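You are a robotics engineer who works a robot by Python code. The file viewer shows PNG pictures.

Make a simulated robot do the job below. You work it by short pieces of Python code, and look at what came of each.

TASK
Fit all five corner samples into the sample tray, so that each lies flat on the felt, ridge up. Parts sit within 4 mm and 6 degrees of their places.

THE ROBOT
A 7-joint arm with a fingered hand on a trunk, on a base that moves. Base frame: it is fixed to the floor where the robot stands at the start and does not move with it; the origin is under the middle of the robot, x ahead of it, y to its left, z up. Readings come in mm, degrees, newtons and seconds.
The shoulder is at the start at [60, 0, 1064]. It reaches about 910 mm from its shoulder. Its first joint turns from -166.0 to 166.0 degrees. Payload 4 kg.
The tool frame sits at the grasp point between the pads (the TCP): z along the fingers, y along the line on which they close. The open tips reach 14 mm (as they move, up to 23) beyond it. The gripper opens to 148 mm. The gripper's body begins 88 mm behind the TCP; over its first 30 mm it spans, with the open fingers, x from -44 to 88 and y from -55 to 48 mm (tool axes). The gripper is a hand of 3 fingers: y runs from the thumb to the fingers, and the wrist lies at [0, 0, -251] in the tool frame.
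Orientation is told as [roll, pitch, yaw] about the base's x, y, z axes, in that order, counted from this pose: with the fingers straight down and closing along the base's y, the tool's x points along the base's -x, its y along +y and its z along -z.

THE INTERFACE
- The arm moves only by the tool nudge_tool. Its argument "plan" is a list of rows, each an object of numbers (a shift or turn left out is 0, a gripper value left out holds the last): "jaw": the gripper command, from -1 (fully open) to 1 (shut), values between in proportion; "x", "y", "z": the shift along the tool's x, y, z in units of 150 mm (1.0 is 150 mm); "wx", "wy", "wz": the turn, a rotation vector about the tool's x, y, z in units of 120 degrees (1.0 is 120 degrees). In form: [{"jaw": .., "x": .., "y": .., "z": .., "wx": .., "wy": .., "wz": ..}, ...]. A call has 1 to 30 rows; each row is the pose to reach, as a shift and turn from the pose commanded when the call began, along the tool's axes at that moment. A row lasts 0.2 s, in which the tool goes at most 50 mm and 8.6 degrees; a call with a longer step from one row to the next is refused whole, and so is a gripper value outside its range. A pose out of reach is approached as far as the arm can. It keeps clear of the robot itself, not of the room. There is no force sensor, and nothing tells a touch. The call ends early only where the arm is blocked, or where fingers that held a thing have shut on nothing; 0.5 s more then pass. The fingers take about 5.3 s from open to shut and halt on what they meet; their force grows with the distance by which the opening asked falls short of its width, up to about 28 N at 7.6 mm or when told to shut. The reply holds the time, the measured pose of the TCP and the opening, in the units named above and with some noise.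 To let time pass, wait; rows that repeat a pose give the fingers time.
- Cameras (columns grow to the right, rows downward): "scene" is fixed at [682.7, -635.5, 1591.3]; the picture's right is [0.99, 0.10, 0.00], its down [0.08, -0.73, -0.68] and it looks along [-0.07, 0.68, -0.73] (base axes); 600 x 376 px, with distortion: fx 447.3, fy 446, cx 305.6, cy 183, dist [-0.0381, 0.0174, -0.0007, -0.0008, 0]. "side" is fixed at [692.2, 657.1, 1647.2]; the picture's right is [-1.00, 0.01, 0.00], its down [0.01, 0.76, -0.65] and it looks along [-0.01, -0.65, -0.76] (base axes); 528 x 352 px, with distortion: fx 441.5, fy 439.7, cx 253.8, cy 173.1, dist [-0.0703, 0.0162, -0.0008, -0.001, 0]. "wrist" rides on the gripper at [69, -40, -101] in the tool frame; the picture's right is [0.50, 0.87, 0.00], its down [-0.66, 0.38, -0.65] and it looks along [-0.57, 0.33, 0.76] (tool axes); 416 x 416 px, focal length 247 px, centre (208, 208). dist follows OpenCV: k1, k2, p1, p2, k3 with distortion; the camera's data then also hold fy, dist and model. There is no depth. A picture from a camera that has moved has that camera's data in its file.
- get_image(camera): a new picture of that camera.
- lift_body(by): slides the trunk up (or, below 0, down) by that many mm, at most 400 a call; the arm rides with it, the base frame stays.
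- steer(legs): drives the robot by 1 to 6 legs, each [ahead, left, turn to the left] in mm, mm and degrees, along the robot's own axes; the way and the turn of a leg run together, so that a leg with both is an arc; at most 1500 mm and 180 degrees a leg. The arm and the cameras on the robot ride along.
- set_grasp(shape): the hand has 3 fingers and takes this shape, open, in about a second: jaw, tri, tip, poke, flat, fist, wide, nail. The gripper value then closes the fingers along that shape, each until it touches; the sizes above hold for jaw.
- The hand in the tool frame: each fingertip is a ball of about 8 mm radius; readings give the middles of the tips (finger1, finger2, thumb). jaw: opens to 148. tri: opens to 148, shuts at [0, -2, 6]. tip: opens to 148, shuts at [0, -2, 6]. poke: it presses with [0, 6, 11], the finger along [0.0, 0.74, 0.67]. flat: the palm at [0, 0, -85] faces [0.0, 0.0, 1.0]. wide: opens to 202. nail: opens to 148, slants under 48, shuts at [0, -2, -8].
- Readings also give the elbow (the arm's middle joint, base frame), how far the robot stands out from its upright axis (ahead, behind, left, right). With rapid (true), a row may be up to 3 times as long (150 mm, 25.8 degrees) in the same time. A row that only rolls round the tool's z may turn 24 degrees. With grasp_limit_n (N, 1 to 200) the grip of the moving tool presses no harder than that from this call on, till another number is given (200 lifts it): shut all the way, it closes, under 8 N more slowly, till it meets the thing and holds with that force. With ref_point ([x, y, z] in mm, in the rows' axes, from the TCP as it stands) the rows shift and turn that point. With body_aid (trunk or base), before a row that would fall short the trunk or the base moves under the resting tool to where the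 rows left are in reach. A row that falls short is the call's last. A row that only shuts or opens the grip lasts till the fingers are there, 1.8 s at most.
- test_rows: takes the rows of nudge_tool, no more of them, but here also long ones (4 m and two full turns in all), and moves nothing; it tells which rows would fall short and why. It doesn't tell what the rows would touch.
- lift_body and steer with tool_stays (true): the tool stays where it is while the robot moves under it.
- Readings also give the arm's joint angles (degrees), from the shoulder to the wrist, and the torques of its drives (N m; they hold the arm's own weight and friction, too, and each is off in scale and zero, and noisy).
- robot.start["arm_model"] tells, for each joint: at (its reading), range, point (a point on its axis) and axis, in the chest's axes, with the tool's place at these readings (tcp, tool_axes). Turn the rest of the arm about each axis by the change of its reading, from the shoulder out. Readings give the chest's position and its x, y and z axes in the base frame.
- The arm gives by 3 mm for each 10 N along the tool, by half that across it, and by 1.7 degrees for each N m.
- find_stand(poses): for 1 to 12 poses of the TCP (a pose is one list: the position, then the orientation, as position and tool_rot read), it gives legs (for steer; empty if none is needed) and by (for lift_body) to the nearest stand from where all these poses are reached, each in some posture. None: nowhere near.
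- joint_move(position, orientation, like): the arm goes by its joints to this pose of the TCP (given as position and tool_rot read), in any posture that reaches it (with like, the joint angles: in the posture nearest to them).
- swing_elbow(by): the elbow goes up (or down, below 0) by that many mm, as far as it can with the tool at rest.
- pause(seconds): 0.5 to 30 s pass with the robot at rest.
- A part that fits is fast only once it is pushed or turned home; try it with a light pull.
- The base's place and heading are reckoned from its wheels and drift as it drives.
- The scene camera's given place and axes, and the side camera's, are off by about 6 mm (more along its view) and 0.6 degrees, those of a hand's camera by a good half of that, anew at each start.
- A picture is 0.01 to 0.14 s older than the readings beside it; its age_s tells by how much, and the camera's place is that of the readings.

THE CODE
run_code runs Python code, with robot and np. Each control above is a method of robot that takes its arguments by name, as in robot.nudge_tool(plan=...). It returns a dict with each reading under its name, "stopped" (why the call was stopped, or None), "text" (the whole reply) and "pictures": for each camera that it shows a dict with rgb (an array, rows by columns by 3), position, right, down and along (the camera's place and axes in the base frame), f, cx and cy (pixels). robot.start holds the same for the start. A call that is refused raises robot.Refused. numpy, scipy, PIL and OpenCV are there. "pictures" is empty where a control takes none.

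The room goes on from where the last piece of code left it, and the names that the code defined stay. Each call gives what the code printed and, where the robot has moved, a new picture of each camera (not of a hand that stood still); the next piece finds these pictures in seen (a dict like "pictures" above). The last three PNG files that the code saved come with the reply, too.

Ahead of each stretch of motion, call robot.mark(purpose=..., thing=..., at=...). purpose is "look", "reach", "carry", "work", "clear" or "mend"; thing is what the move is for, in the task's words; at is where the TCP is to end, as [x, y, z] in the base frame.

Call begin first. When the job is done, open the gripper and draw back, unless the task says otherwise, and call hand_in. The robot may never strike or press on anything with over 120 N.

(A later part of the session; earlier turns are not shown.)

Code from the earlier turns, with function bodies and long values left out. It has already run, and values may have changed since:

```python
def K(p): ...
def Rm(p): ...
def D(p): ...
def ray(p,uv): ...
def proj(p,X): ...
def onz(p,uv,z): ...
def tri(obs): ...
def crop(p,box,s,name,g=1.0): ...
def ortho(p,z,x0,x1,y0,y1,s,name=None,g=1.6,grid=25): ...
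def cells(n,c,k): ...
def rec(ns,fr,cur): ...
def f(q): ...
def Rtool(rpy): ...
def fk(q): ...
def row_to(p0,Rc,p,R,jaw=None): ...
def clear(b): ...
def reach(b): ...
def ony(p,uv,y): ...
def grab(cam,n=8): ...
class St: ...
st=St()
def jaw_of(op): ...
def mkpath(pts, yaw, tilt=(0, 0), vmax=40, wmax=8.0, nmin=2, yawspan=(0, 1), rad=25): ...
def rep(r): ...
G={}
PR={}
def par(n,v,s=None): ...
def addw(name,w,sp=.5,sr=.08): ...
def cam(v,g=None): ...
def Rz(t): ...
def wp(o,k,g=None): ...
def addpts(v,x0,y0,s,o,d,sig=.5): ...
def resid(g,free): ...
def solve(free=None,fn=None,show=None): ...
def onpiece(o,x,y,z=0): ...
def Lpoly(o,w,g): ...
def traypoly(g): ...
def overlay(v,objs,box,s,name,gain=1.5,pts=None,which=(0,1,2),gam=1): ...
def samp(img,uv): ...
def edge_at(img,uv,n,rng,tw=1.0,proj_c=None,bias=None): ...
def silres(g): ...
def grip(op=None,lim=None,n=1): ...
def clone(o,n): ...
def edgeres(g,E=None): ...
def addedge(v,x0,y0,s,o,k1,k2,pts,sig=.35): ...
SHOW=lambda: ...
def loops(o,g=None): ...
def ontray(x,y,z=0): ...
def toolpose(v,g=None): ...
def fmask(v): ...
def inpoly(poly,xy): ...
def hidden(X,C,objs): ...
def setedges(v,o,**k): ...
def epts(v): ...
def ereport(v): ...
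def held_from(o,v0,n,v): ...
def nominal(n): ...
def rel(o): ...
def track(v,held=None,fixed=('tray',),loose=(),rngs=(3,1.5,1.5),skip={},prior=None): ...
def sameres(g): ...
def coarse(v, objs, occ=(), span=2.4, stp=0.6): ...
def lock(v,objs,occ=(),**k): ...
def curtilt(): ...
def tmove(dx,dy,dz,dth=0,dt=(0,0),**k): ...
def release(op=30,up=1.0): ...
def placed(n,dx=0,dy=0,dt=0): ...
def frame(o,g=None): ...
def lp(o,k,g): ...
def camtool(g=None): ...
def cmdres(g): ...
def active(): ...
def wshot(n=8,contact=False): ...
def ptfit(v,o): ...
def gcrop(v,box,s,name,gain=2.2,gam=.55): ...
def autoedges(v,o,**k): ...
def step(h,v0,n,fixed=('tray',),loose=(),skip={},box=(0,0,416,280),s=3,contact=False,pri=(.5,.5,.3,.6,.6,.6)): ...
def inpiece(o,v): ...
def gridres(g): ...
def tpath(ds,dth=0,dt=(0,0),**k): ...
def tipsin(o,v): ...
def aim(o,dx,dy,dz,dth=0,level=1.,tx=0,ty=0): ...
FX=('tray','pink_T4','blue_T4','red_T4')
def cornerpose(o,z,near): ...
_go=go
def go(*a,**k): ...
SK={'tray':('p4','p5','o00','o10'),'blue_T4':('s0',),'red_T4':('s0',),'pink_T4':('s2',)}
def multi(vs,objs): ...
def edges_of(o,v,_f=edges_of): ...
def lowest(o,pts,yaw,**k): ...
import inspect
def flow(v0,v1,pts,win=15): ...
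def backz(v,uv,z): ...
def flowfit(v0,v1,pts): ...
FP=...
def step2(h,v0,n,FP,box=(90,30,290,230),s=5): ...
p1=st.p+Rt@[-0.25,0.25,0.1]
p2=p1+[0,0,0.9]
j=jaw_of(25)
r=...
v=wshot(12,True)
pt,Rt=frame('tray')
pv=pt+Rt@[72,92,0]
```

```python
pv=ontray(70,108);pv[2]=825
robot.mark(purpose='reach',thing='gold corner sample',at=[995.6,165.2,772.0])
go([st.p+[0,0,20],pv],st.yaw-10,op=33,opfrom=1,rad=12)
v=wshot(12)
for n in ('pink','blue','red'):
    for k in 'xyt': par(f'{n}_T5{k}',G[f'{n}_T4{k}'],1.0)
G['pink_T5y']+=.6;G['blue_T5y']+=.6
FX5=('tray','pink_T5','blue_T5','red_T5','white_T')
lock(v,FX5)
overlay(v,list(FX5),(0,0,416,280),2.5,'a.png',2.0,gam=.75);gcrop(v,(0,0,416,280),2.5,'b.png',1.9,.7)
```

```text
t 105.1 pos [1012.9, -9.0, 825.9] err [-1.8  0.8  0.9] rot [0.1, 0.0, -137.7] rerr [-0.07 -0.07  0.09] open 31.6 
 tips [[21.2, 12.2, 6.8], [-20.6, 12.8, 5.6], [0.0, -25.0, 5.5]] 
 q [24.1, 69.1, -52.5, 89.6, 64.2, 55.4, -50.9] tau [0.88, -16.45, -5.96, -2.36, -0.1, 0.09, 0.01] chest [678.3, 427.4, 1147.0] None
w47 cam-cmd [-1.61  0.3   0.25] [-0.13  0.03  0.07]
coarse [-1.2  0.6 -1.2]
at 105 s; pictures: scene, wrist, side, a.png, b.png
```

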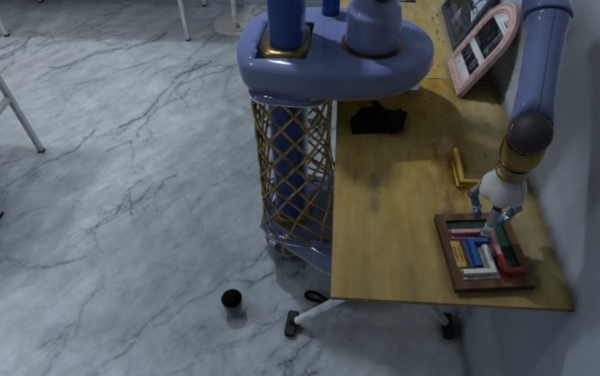

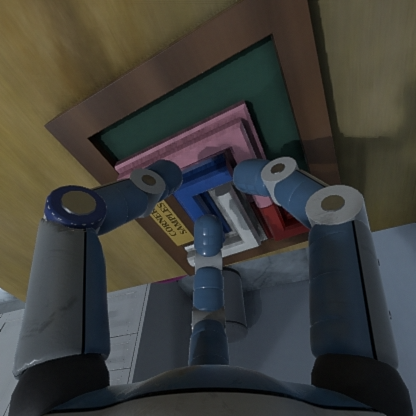

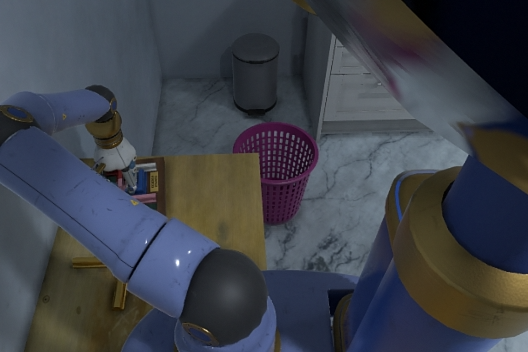

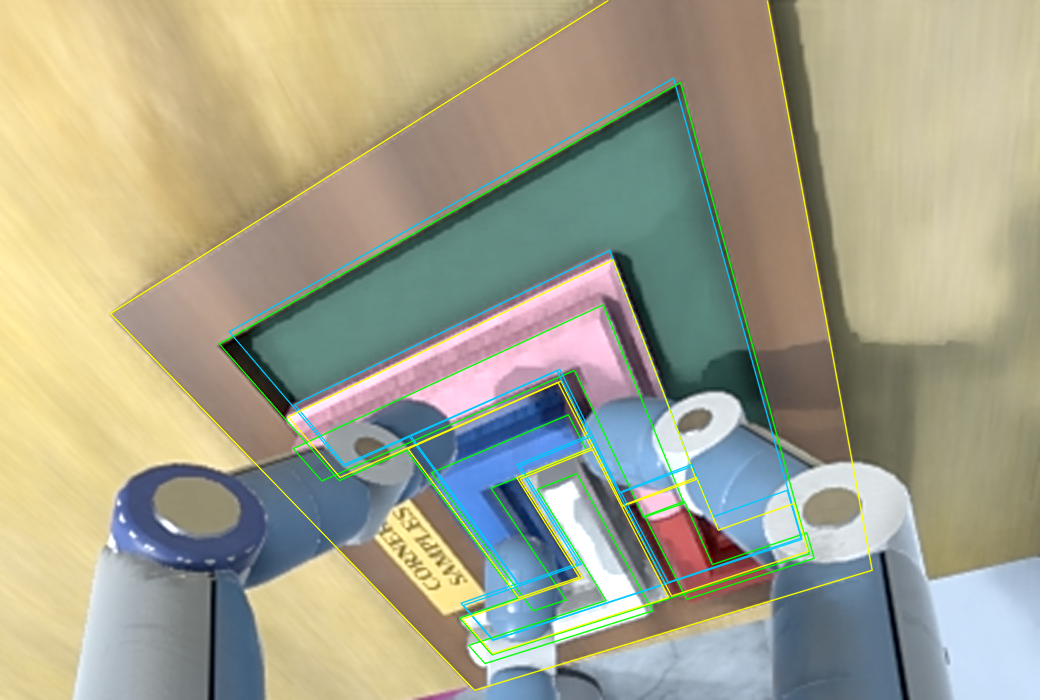

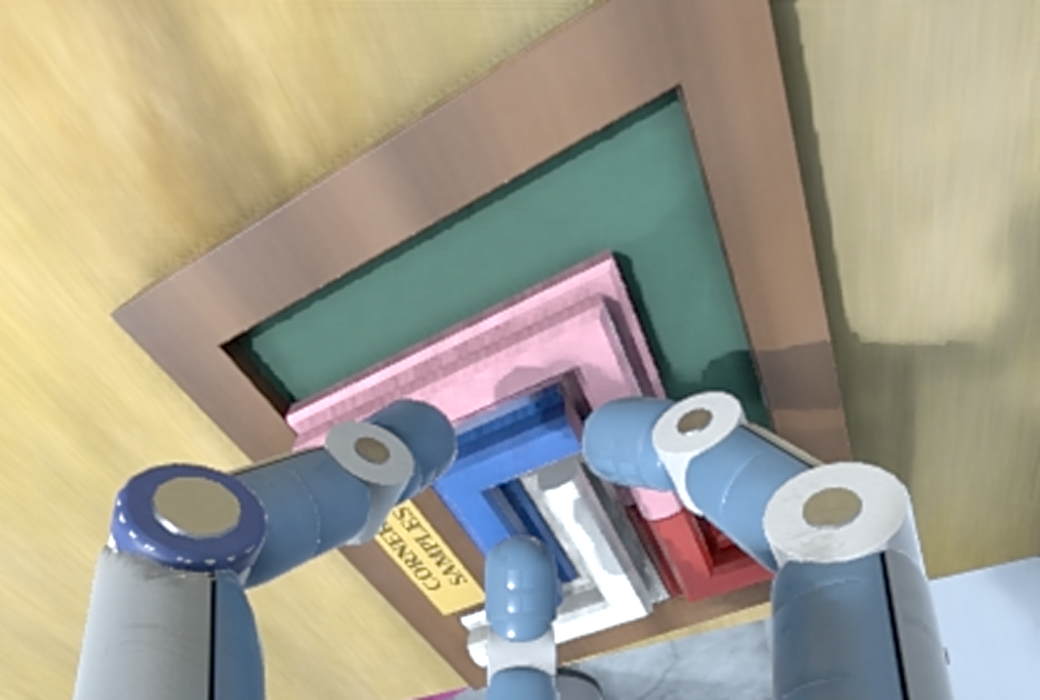

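```python
SK5={'tray':('o00',),'blue_T5':('s0',),'red_T5':('s0',),'pink_T5':('s2',)}
track('w47',None,('tray',),FX5[1:],rngs=(2.5,1.5,1.5),skip=SK5)
for n in FX5[1:]: rel(n)
overlay('w47',list(FX5),(70,20,330,270),4,'a.png',1.9,pts=epts('w47'),gam=.75)
gcrop('w47',(210,20,320,170),7,'b.png',1.9,.7);gcrop('w47',(80,120,160,190),12,'c.png',1.9,.7)
```

```text
rms 0.32 312 w47_0=-1.03(0.32) w47_1=-0.04(0.31) w47_2=-0.75(0.15) w47_3=0.07(0.09) w47_4=0.05(0.09) w47_5=0.00(0.08) pink_T5x=91.45(0.33) pink_T5y=116.70(0.16) pink_T5t=179.44(0.19) blue_T5x=39.87(0.29) blue_T5y=91.92(0.24) blue_T5t=269.98(0.47) red_T5x=90.67(0.27) red_T5y=12.95(0.52) red_T5t=0.34(0.61) white_Tx=65.35(0.26) white_Ty=14.07(0.44) white_Tt=90.03(0.36)
w47 tray.p0:-0.69±0.10(2) tray.p1:0.11±0.19(22) tray.p2:0.01±0.11(40) tray.p3:0.13±0.05(7) tray.p5:-0.20±0.11(5) tray.o10:-0.04±0.11(23) tray.o11:-0.12±0.43(32) tray.o01:0.02±0.07(28) tray.q3:-0.01±0.24(6) pink_T5.f0:-0.00±0.07(28) pink_T5.s0:0.11±0.06(28) pink_T5.w0:-0.07±0.08(16) pink_T5.s3:0.01±0.10(2) blue_T5.s2:0.29±0.07(6) blue_T5.w2:-0.67±0.52(3) blue_T5.s5:0.06±0.44(8) blue_T5.w5:0.01±0.08(8) red_T5.w2:-0.19±0.00(2) red_T5.s5:0.03±0.09(8) white_T.s0:0.07±0.09(9) white_T.s2:0.10±0.06(6) white_T.s3:0.13±0.11(2) white_T.w3:-0.04±0.04(3)
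pink_T5 rot [ 0.    0.   -0.56] corner [ 0.46 -0.19  0.77] endA [0.46 0.69 0.77] endB [-0.17 -0.18  0.77]
blue_T5 rot [ 0.    0.   -0.02] corner [0.64 0.92 0.77] endA [0.62 0.92 0.77] endB [0.64 0.91 0.77]
red_T5 rot [0.   0.   0.34] corner [-0.32 -0.41  0.77] endA [-0.32 -0.18  0.77] endB [-0.55 -0.41  0.77]
white_T rot [0.   0.   0.03] corner [0.24 0.71 0.77] endA [0.2  0.71 0.77] endB [0.24 0.67 0.77]
at 105 s; pictures: a.png, b.png, c.png
```

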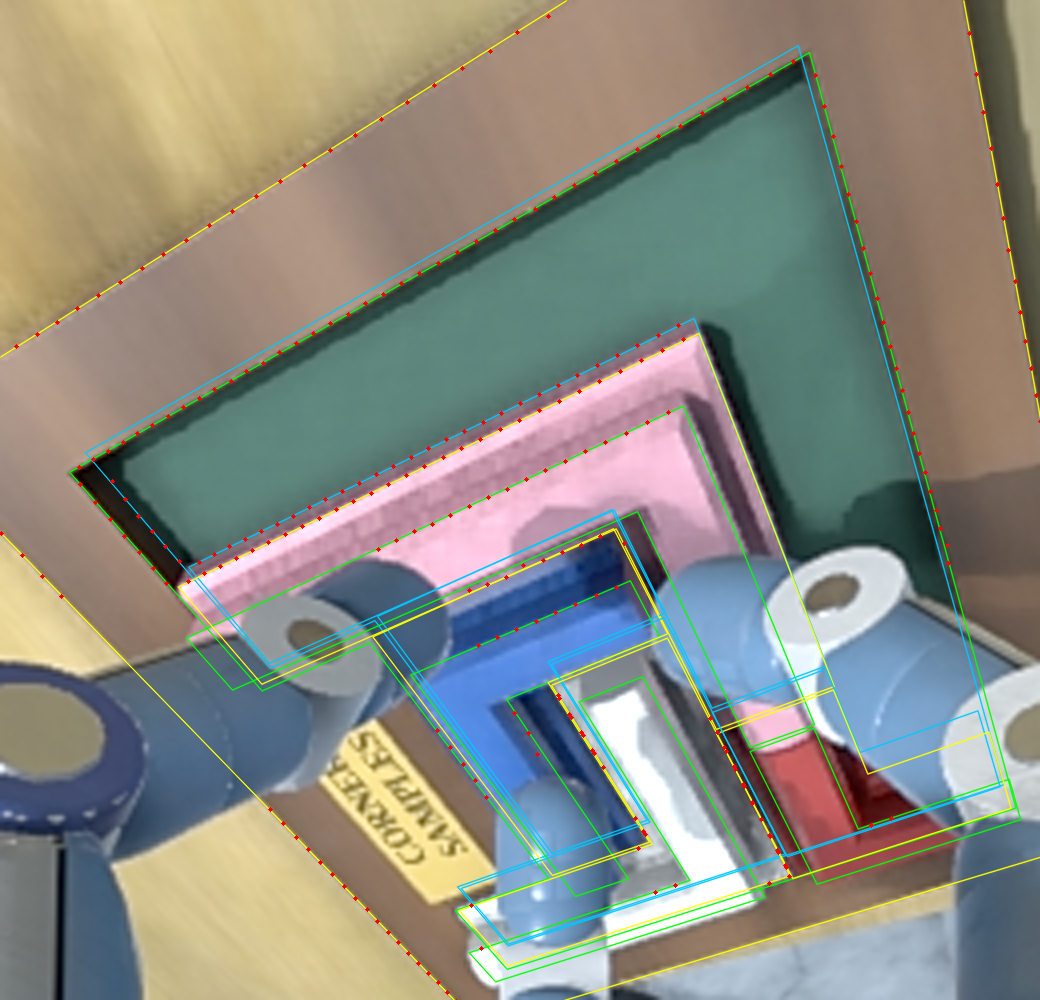

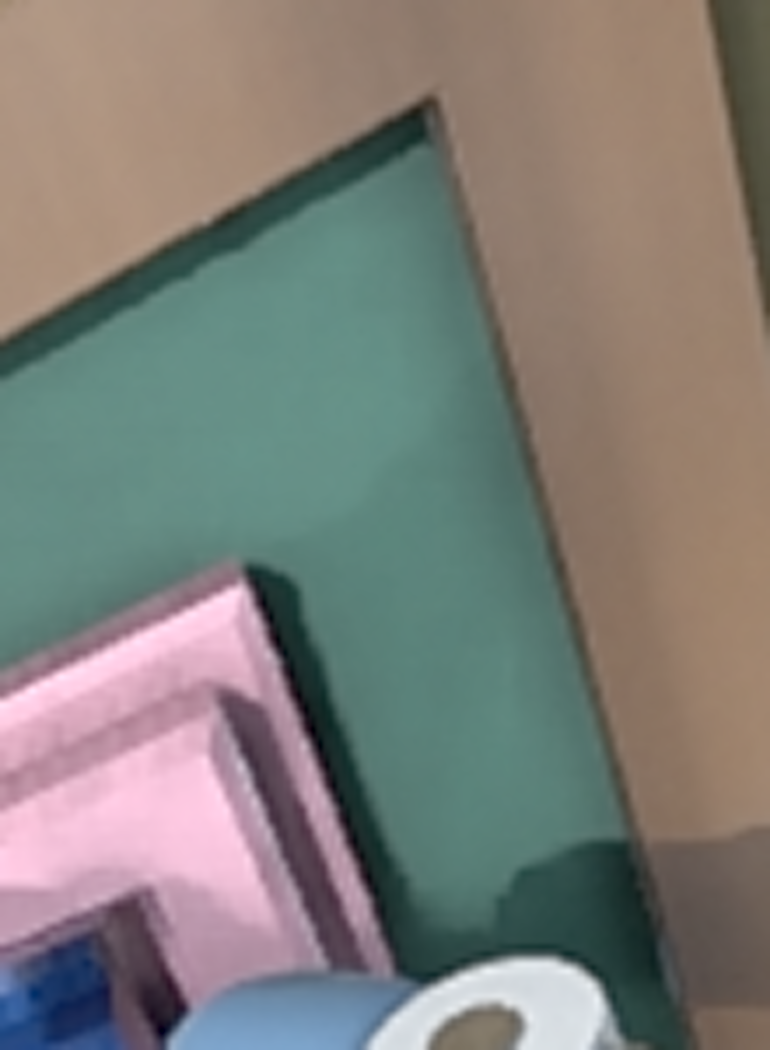

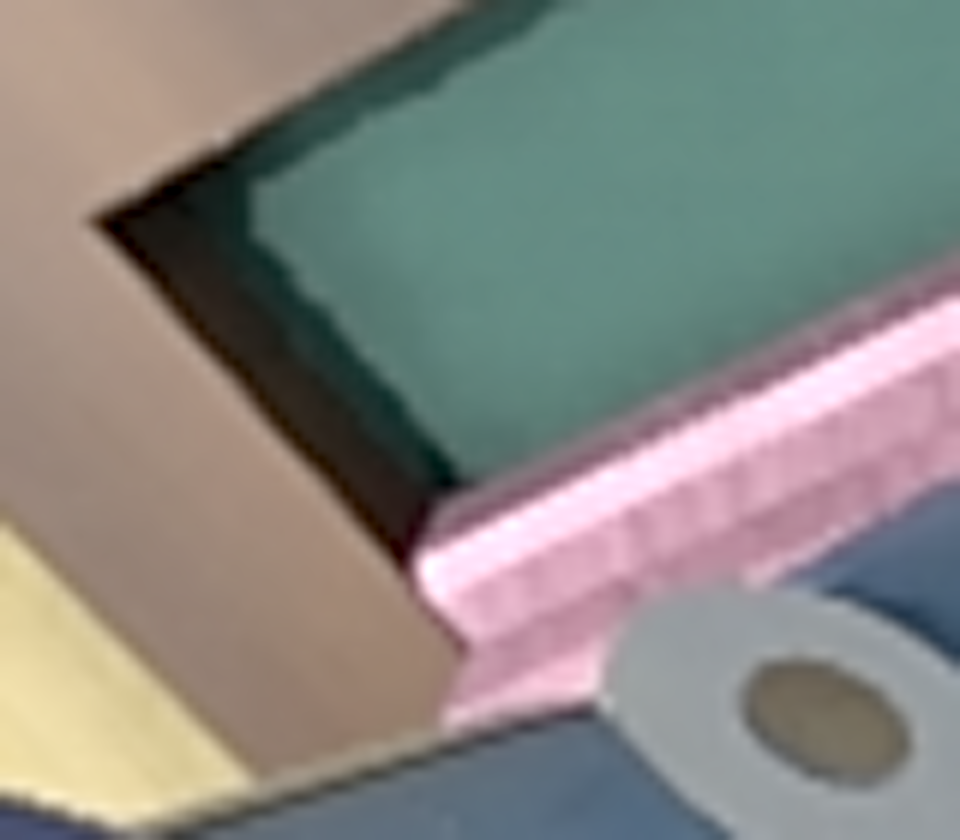

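```python
print({k:round(G[k],2) for k in G if k.startswith('gold')})
p,yaw,tilt=cornerpose('gold',46,st.yaw-84);print(p,yaw,tilt)
if go([p+[4,-35,24],p],yaw,test=True):
    go([p+[4,-35,24],p],yaw,rad=30)
    v=wshot(12)
    overlay(v,['gold'],(0,0,416,280),2.5,'a.png',2.0,gam=.75);gcrop(v,(0,0,416,280),2.5,'b.png',1.9,.7)
```

```text
{'goldx': 993.55, 'goldy': 162.86, 'goldt': 3.44}
[995.6732119  165.24829017 796.31748253] -221.55937686131895 (np.float64(0.0), np.float64(0.0))
13 every row is in reach
fingertips at the last pose, as now bent (base frame): [[1003.0, 142.0, 791.0], [972.0, 170.0, 791.0], [1012.0, 184.0, 791.0]]
t 108.1 pos [994.4, 164.7, 797.6] err [-1.3 -0.5  1.3] rot [-0.1, -0.1, 138.4] rerr [ 0.14  0.01 -0.04] open 31.6 
 tips [[21.2, 12.2, 6.8], [-20.6, 12.8, 5.6], [0.0, -25.0, 5.5]] 
 q [0.4, 65.1, -52.7, 122.7, 85.3, 46.5, 18.8] tau [0.5, -13.21, -5.34, -0.76, -0.09, 0.1, -0.06] chest [678.3, 427.6, 1146.9] None
w48 cam-cmd [ 0.49 -0.4   1.23] [0.23 0.08 0.02]
at 108 s; pictures: scene, wrist, side, a.png, b.png
```

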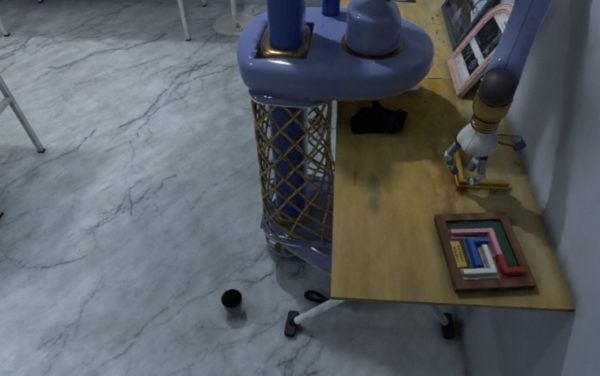

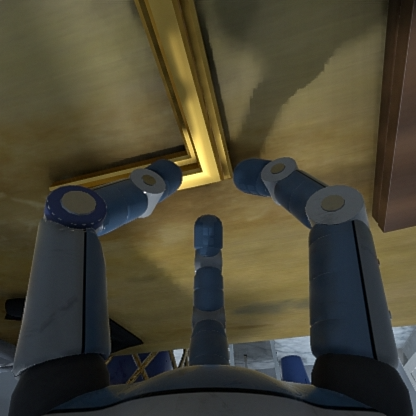

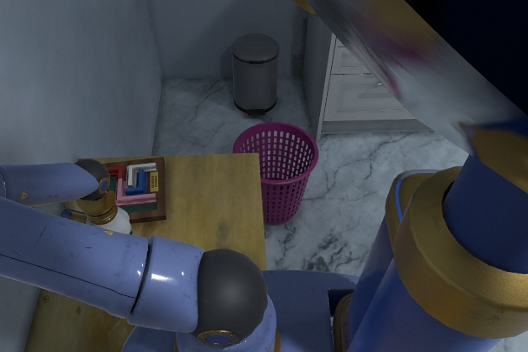

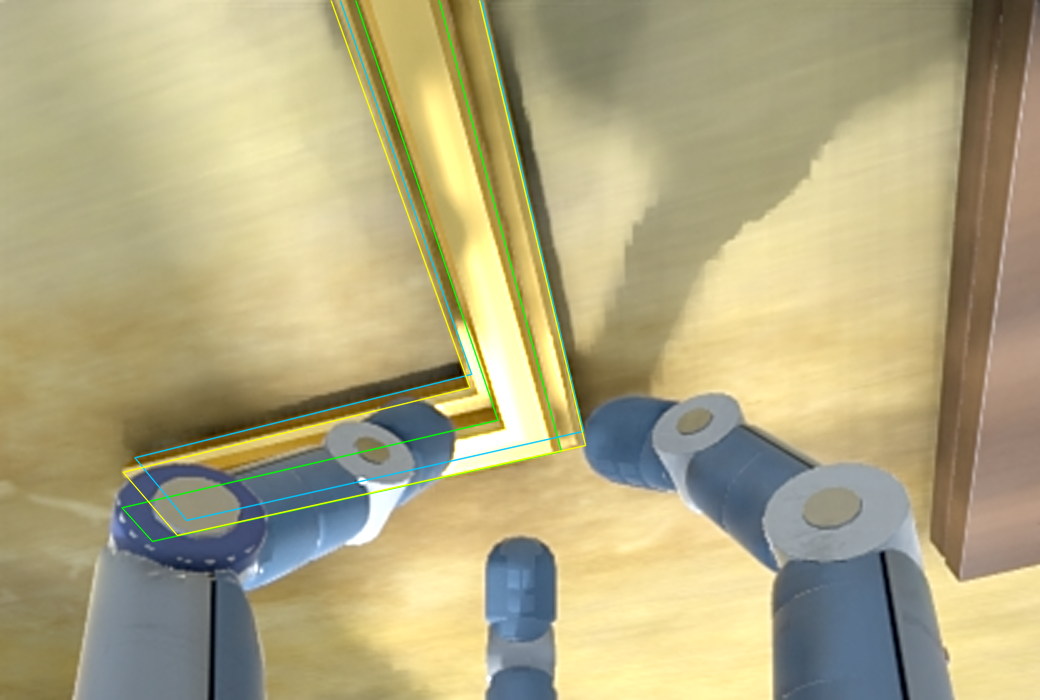

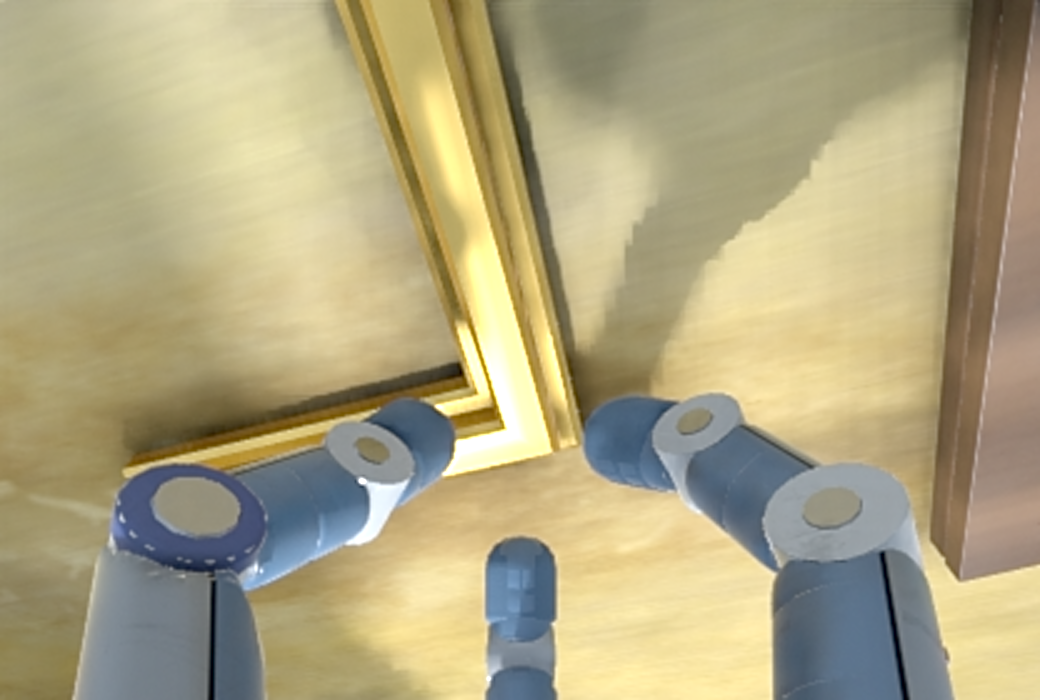

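```python
v='w48'
for k,s in zip('xyt',(2,2,1.5)): par('gold_1'+k,G['gold'+k],s)
addpts(v,0,0,2.5,'gold_1',{'s0':(581,447),'s3':(469,392),'s4':(122,470),'w0':(559,451)},1.0)
addedge(v,0,0,2.5,'gold_1','s2','s3',[(336,4)],.7);addedge(v,0,0,2.5,'gold_1','s0','s1',[(486,4)],.7)
multi([v],['gold_1'])
track(v,None,(),('gold_1',),rngs=(2,1.5,1.5))
overlay(v,['gold_1'],(30,0,280,220),4,'a.png',1.6,pts=epts(v),gam=.75)
inpiece('gold_1',v);print(toolpose(v)[0]-st.p)
gcrop(v,(160,120,250,195),11,'b.png',1.3,.7)
```

```text
rms 0.54 19 gold_1x=992.85(0.87) gold_1y=163.16(0.78) gold_1t=2.70(0.25)
rms 0.33 63 w48_0=0.01(0.66) w48_1=0.18(0.61) w48_2=-0.26(0.63) w48_3=-0.00(0.12) w48_4=-0.01(0.12) w48_5=-0.00(0.12) gold_1x=993.30(0.79) gold_1y=162.98(0.75) gold_1t=2.91(0.20)
w48 gold_1.s2:-0.07±0.16(30) gold_1.f3:-0.03±0.09(11) gold_1.s3:0.20±0.00(3) gold_1.w3:0.10±0.00(2)
TCP in piece frame [ 2.3   1.88 46.94]
[-0.16507337 -0.26890518  0.93693795]
at 108 s; pictures: a.png, b.png
```

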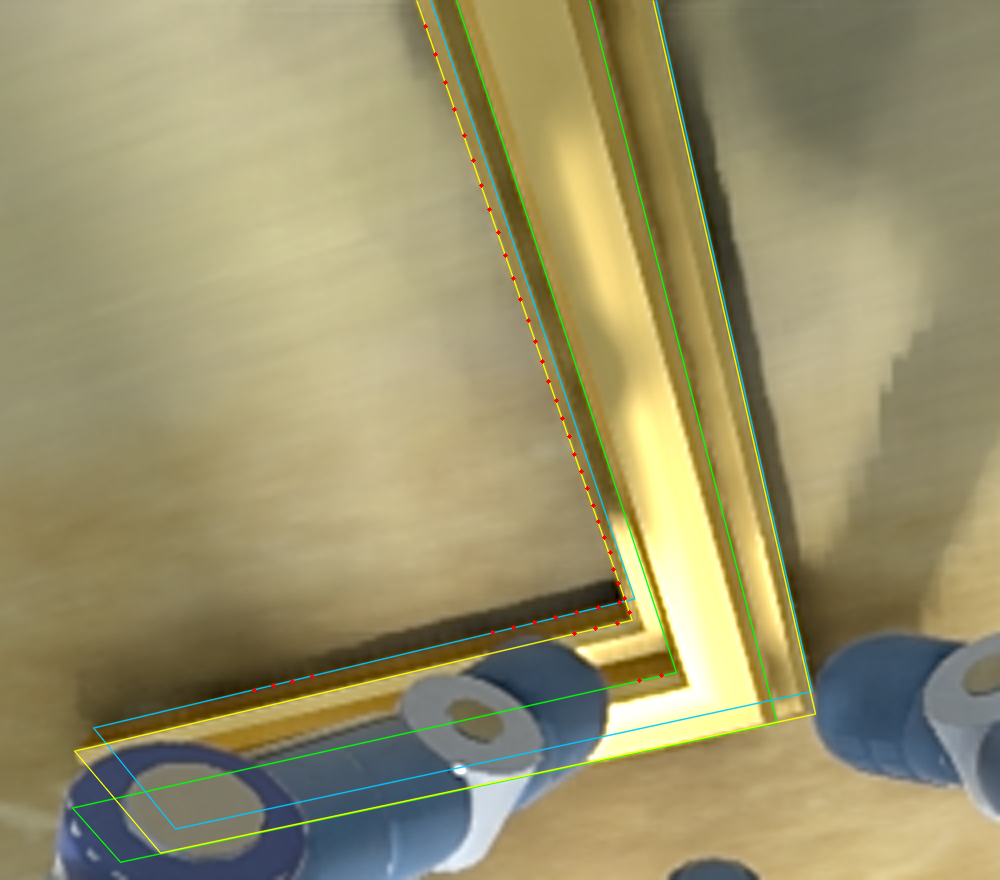

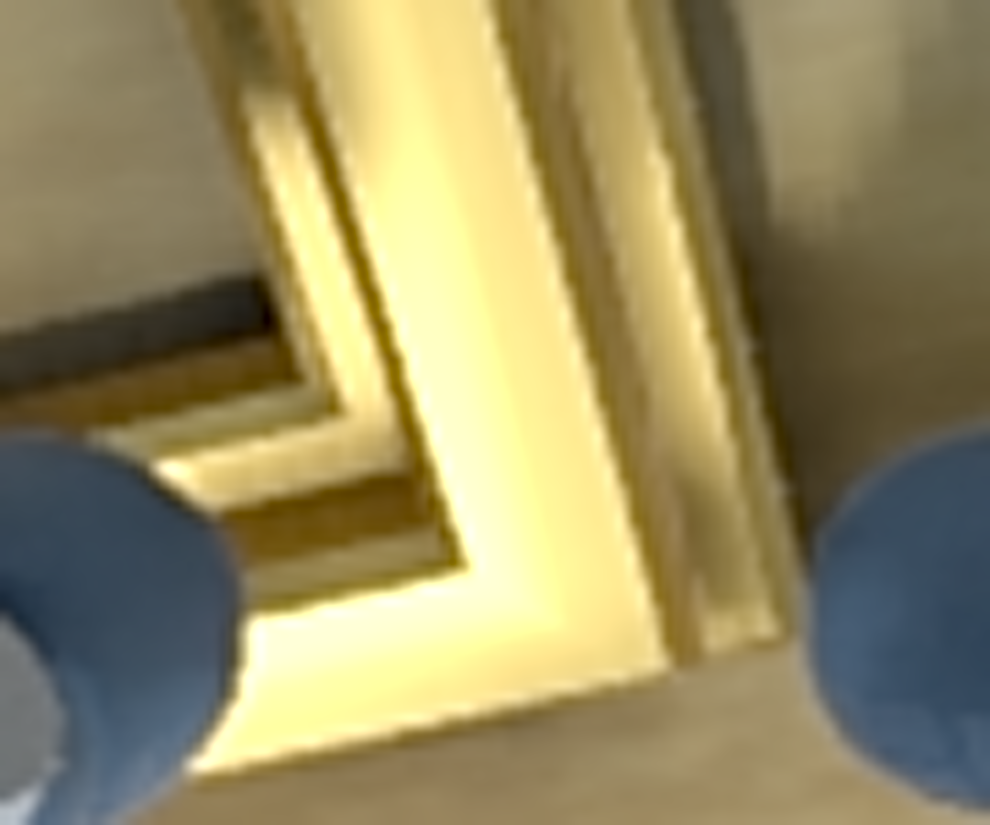

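```python
p,yaw,tilt=cornerpose('gold_1',21.4,st.yaw);p=p+[0.15,0.25,0];print(p,yaw)
robot.mark(purpose='reach',thing='gold corner sample',at=[float(x) for x in p])
go([p],yaw,vmax=9)
v=wshot(12)
for k,s in zip('xyt',(1.5,1.5,.5)): par('gold_2'+k,G['gold_1'+k],s)
lock(v,['gold_2'])
overlay(v,['gold_2'],(30,0,280,250),4,'a.png',1.6,gam=.75);gcrop(v,(30,0,280,250),4,'b.png',1.6,.75)
inpiece('gold_2',v);print(toolpose(v)[0]-st.p)
```

```text
[995.5965547  165.60289399 771.71748253] -222.09493756814513
t 109.3 pos [995.4, 165.4, 772.4] err [-0.2 -0.2  0.7] rot [-0.2, -0.3, 137.9] rerr [ 0.35  0.09 -0.01] open 31.6 
 tips [[21.2, 12.2, 6.8], [-20.6, 12.8, 5.6], [0.0, -25.0, 5.5]] 
 q [1.6, 68.6, -50.2, 121.1, 89.4, 45.9, 17.3] tau [0.79, -13.84, -5.18, -0.25, 0.06, -0.02, -0.11] chest [678.4, 427.5, 1147.0] None
w49 cam-cmd [ 0.69 -0.4   0.82] [0.26 0.14 0.04]
coarse [ 0.   0.  -2.4]
TCP in piece frame [ 4.06  1.93 23.59]
[ 1.6625974  -0.48756333  2.18768531]
at 109 s; pictures: scene, wrist, side, a.png, b.png
```

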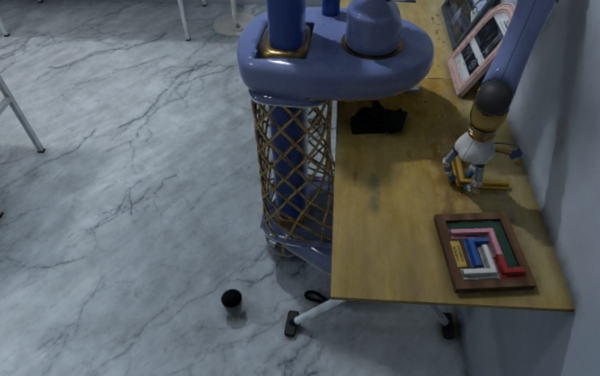

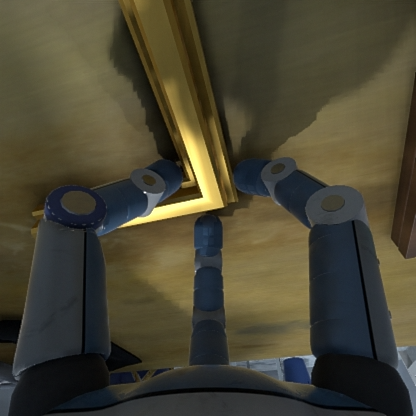

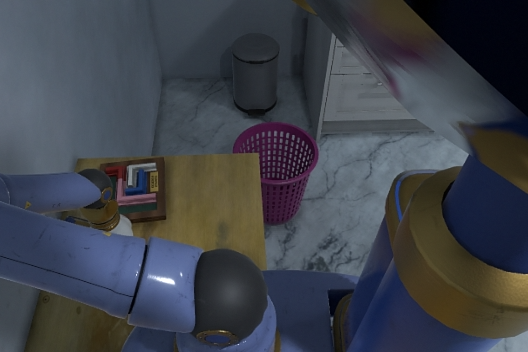

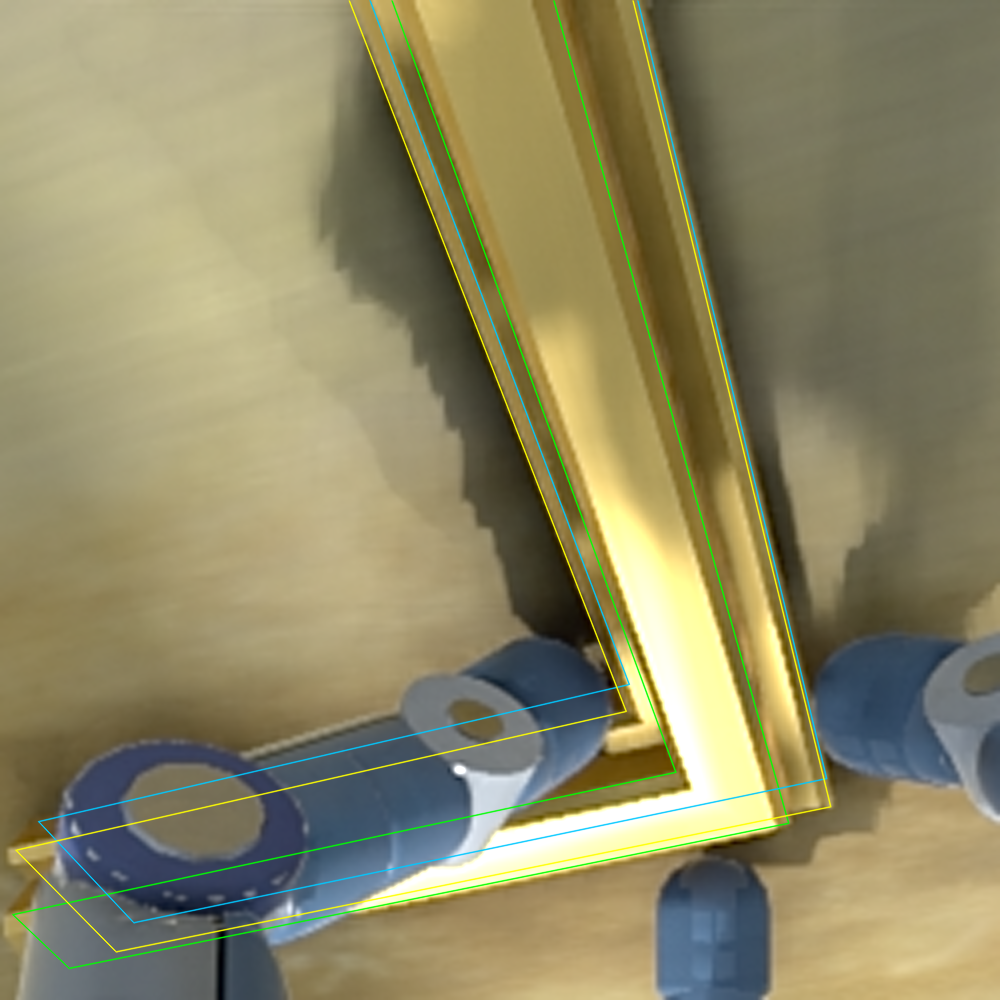

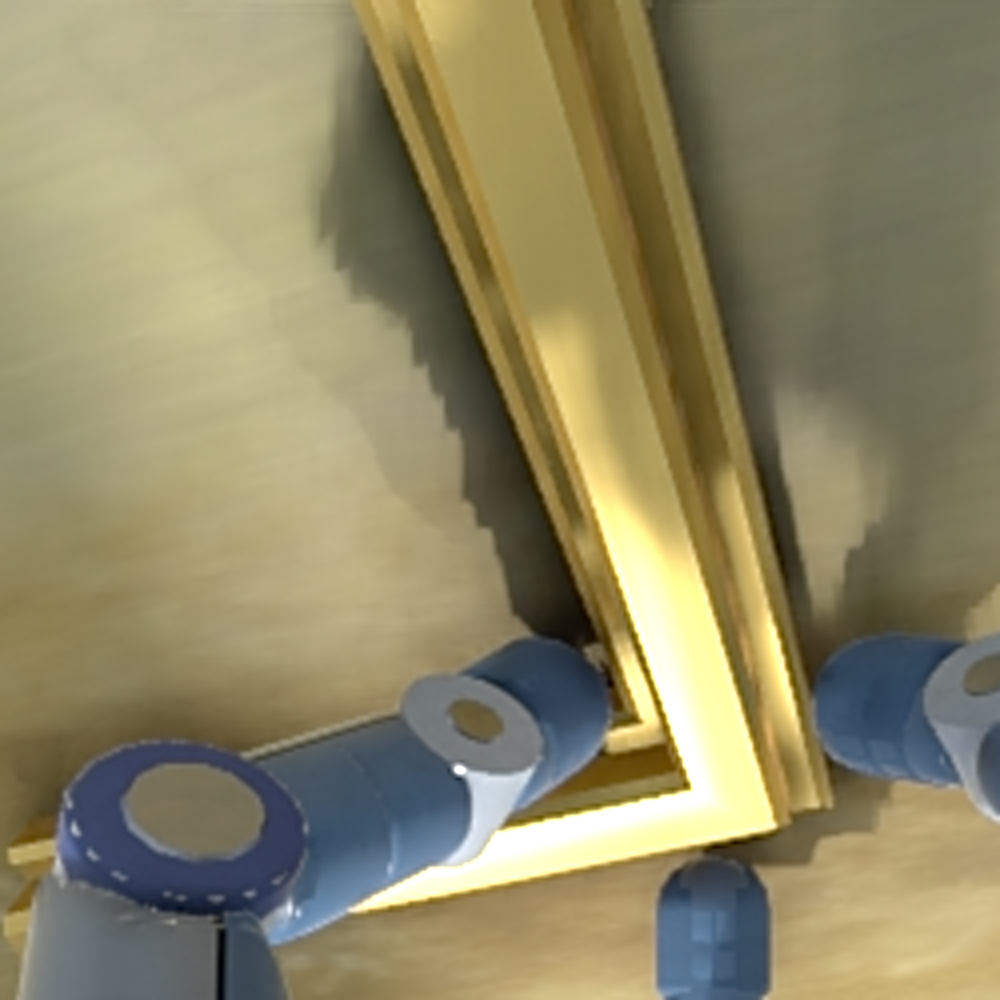

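```python
v='w49';G['w49_2']=0
addpts(v,30,0,4,'gold_2',{'s0':(832,806),'s4':(8,850),'w0':(790,823),'w4':(4,917)},.6)
addedge(v,30,0,4,'gold_2','s2','s3',[(355,3),(590,622)],.5);addedge(v,30,0,4,'gold_2','f0','f1',[(641,3)],.5)
multi([v],['gold_2']);inpiece('gold_2',v);tipsin('gold_2',v)
```

```text
rms 0.48 20 gold_2x=992.92(0.73) gold_2y=162.93(0.68) gold_2t=2.82(0.17)
TCP in piece frame [ 3.03  2.33 22.17]
tips in piece [[9.4, -21.2, 15.3], [-20.6, 7.8, 16.6], [20.7, 20.1, 16.7]]
at 109 s; pictures: none, as the robot has not moved
```

```python
r=grip(None,lim=10)
v=wshot(8)
gcrop(v,(30,0,280,250),4,'a.png',1.6,.75)
if 12<r['opening']<24 if 'opening' in r else True:
    robot.mark(purpose='carry',thing='gold corner sample',at=[1053.7,29.2,797.0])
    go([st.p+[0,0,14]],st.yaw,vmax=6)
    v=wshot(12);gcrop(v,(30,0,280,250),4,'b.png',1.6,.75)
```

```text
t 110.5 pos [995.4, 165.5, 773.8] err [-0.2 -0.1  2.1] rot [-0.1, -0.2, 137.9] rerr [ 0.21  0.08 -0.01] open 14.8 
 tips [[16.3, 9.2, 6.9], [-15.3, 8.8, 6.7], [0.2, -17.1, 6.8]] 
 q [1.5, 68.5, -50.3, 121.2, 89.3, 45.8, 17.3] tau [0.65, -13.33, -4.43, 0.24, -0.18, 0.14, -0.03] chest [678.3, 427.5, 1147.0] None
w50 cam-cmd [0.82 0.08 1.86] [0.2  0.18 0.05]
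t 111.8 pos [996.0, 165.6, 786.2] err [ 0.4 -0.   0.5] rot [-0.1, -0.2, 137.9] rerr [ 0.21  0.08 -0.01] open 15.2 
 tips [[15.0, 9.3, 6.7], [-16.9, 8.8, 6.4], [0.2, -17.1, 6.8]] 
 q [0.8, 66.7, -51.6, 122.1, 87.1, 46.3, 18.4] tau [0.39, -13.94, -5.41, -0.31, -0.06, 0.13, -0.03] chest [678.4, 427.5, 1147.0] None
w51 cam-cmd [-0.48 -0.33  0.84] [0.2  0.17 0.13]
at 112 s; pictures: scene, wrist, side, a.png, b.png
```

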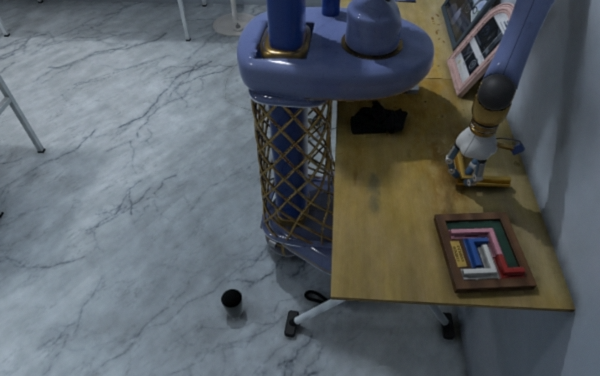

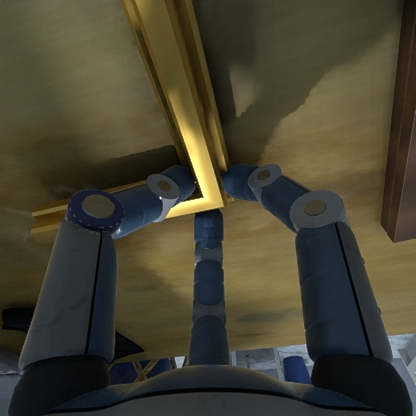

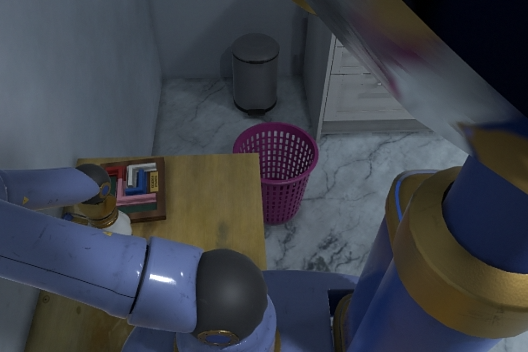

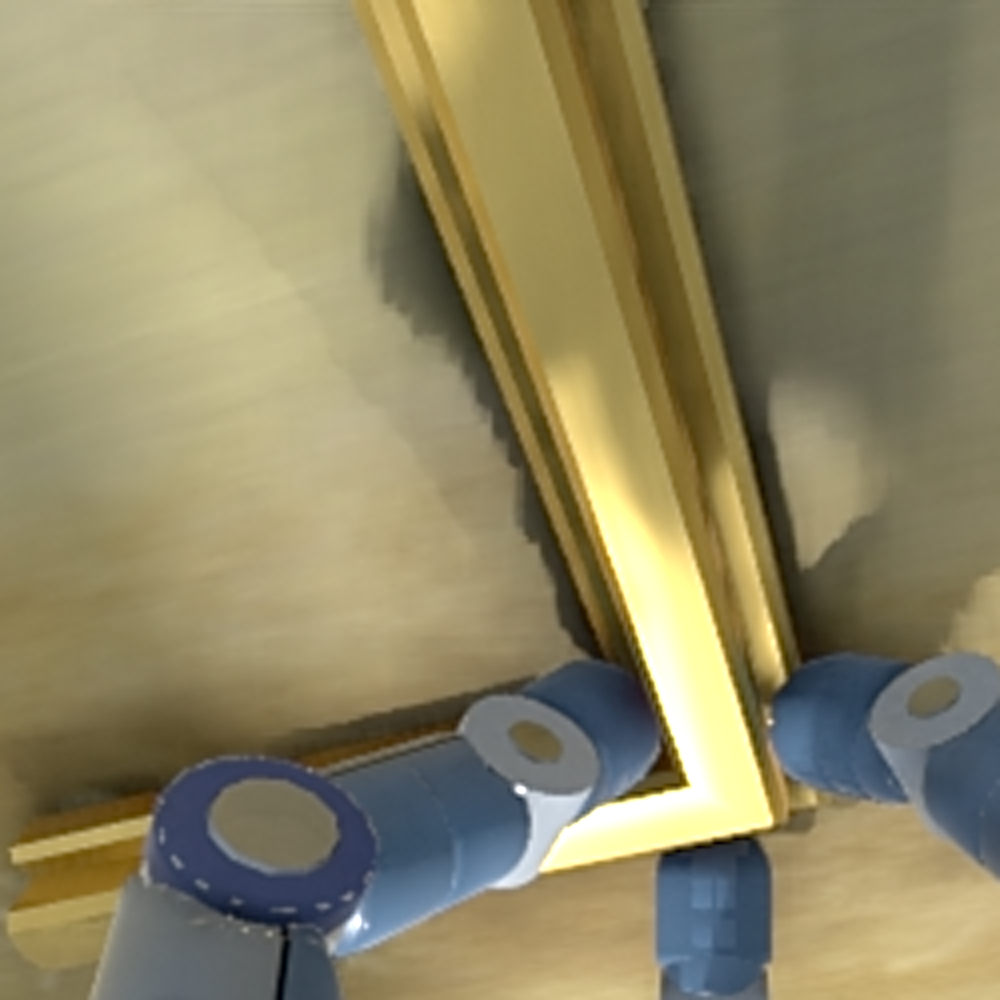

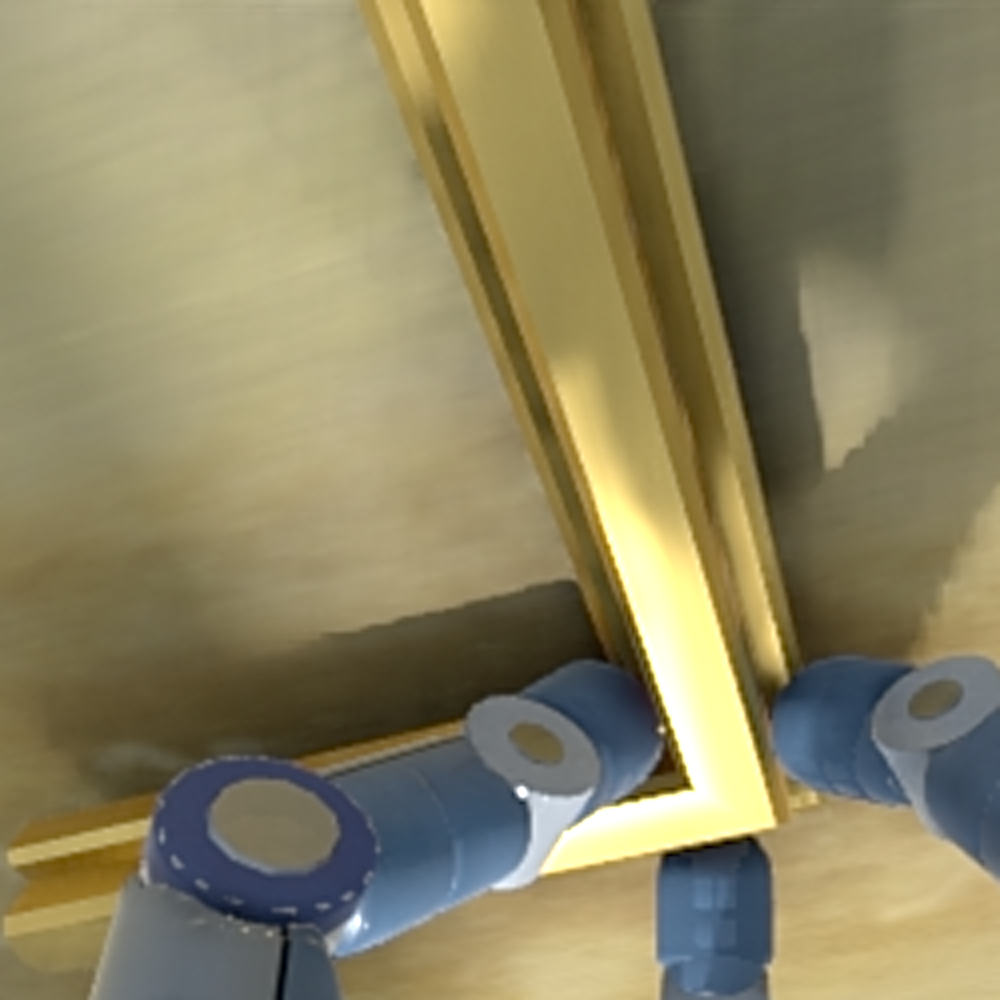

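```python
gcrop('w51',(20,180,110,250),11,'a.png',1.6,.75);gcrop('w51',(185,150,250,215),14,'b.png',1.4,.75);gcrop('w51',(105,0,215,60),9,'c.png',1.8,.8)
```

```text
at 112 s; pictures: a.png, b.png, c.png
```

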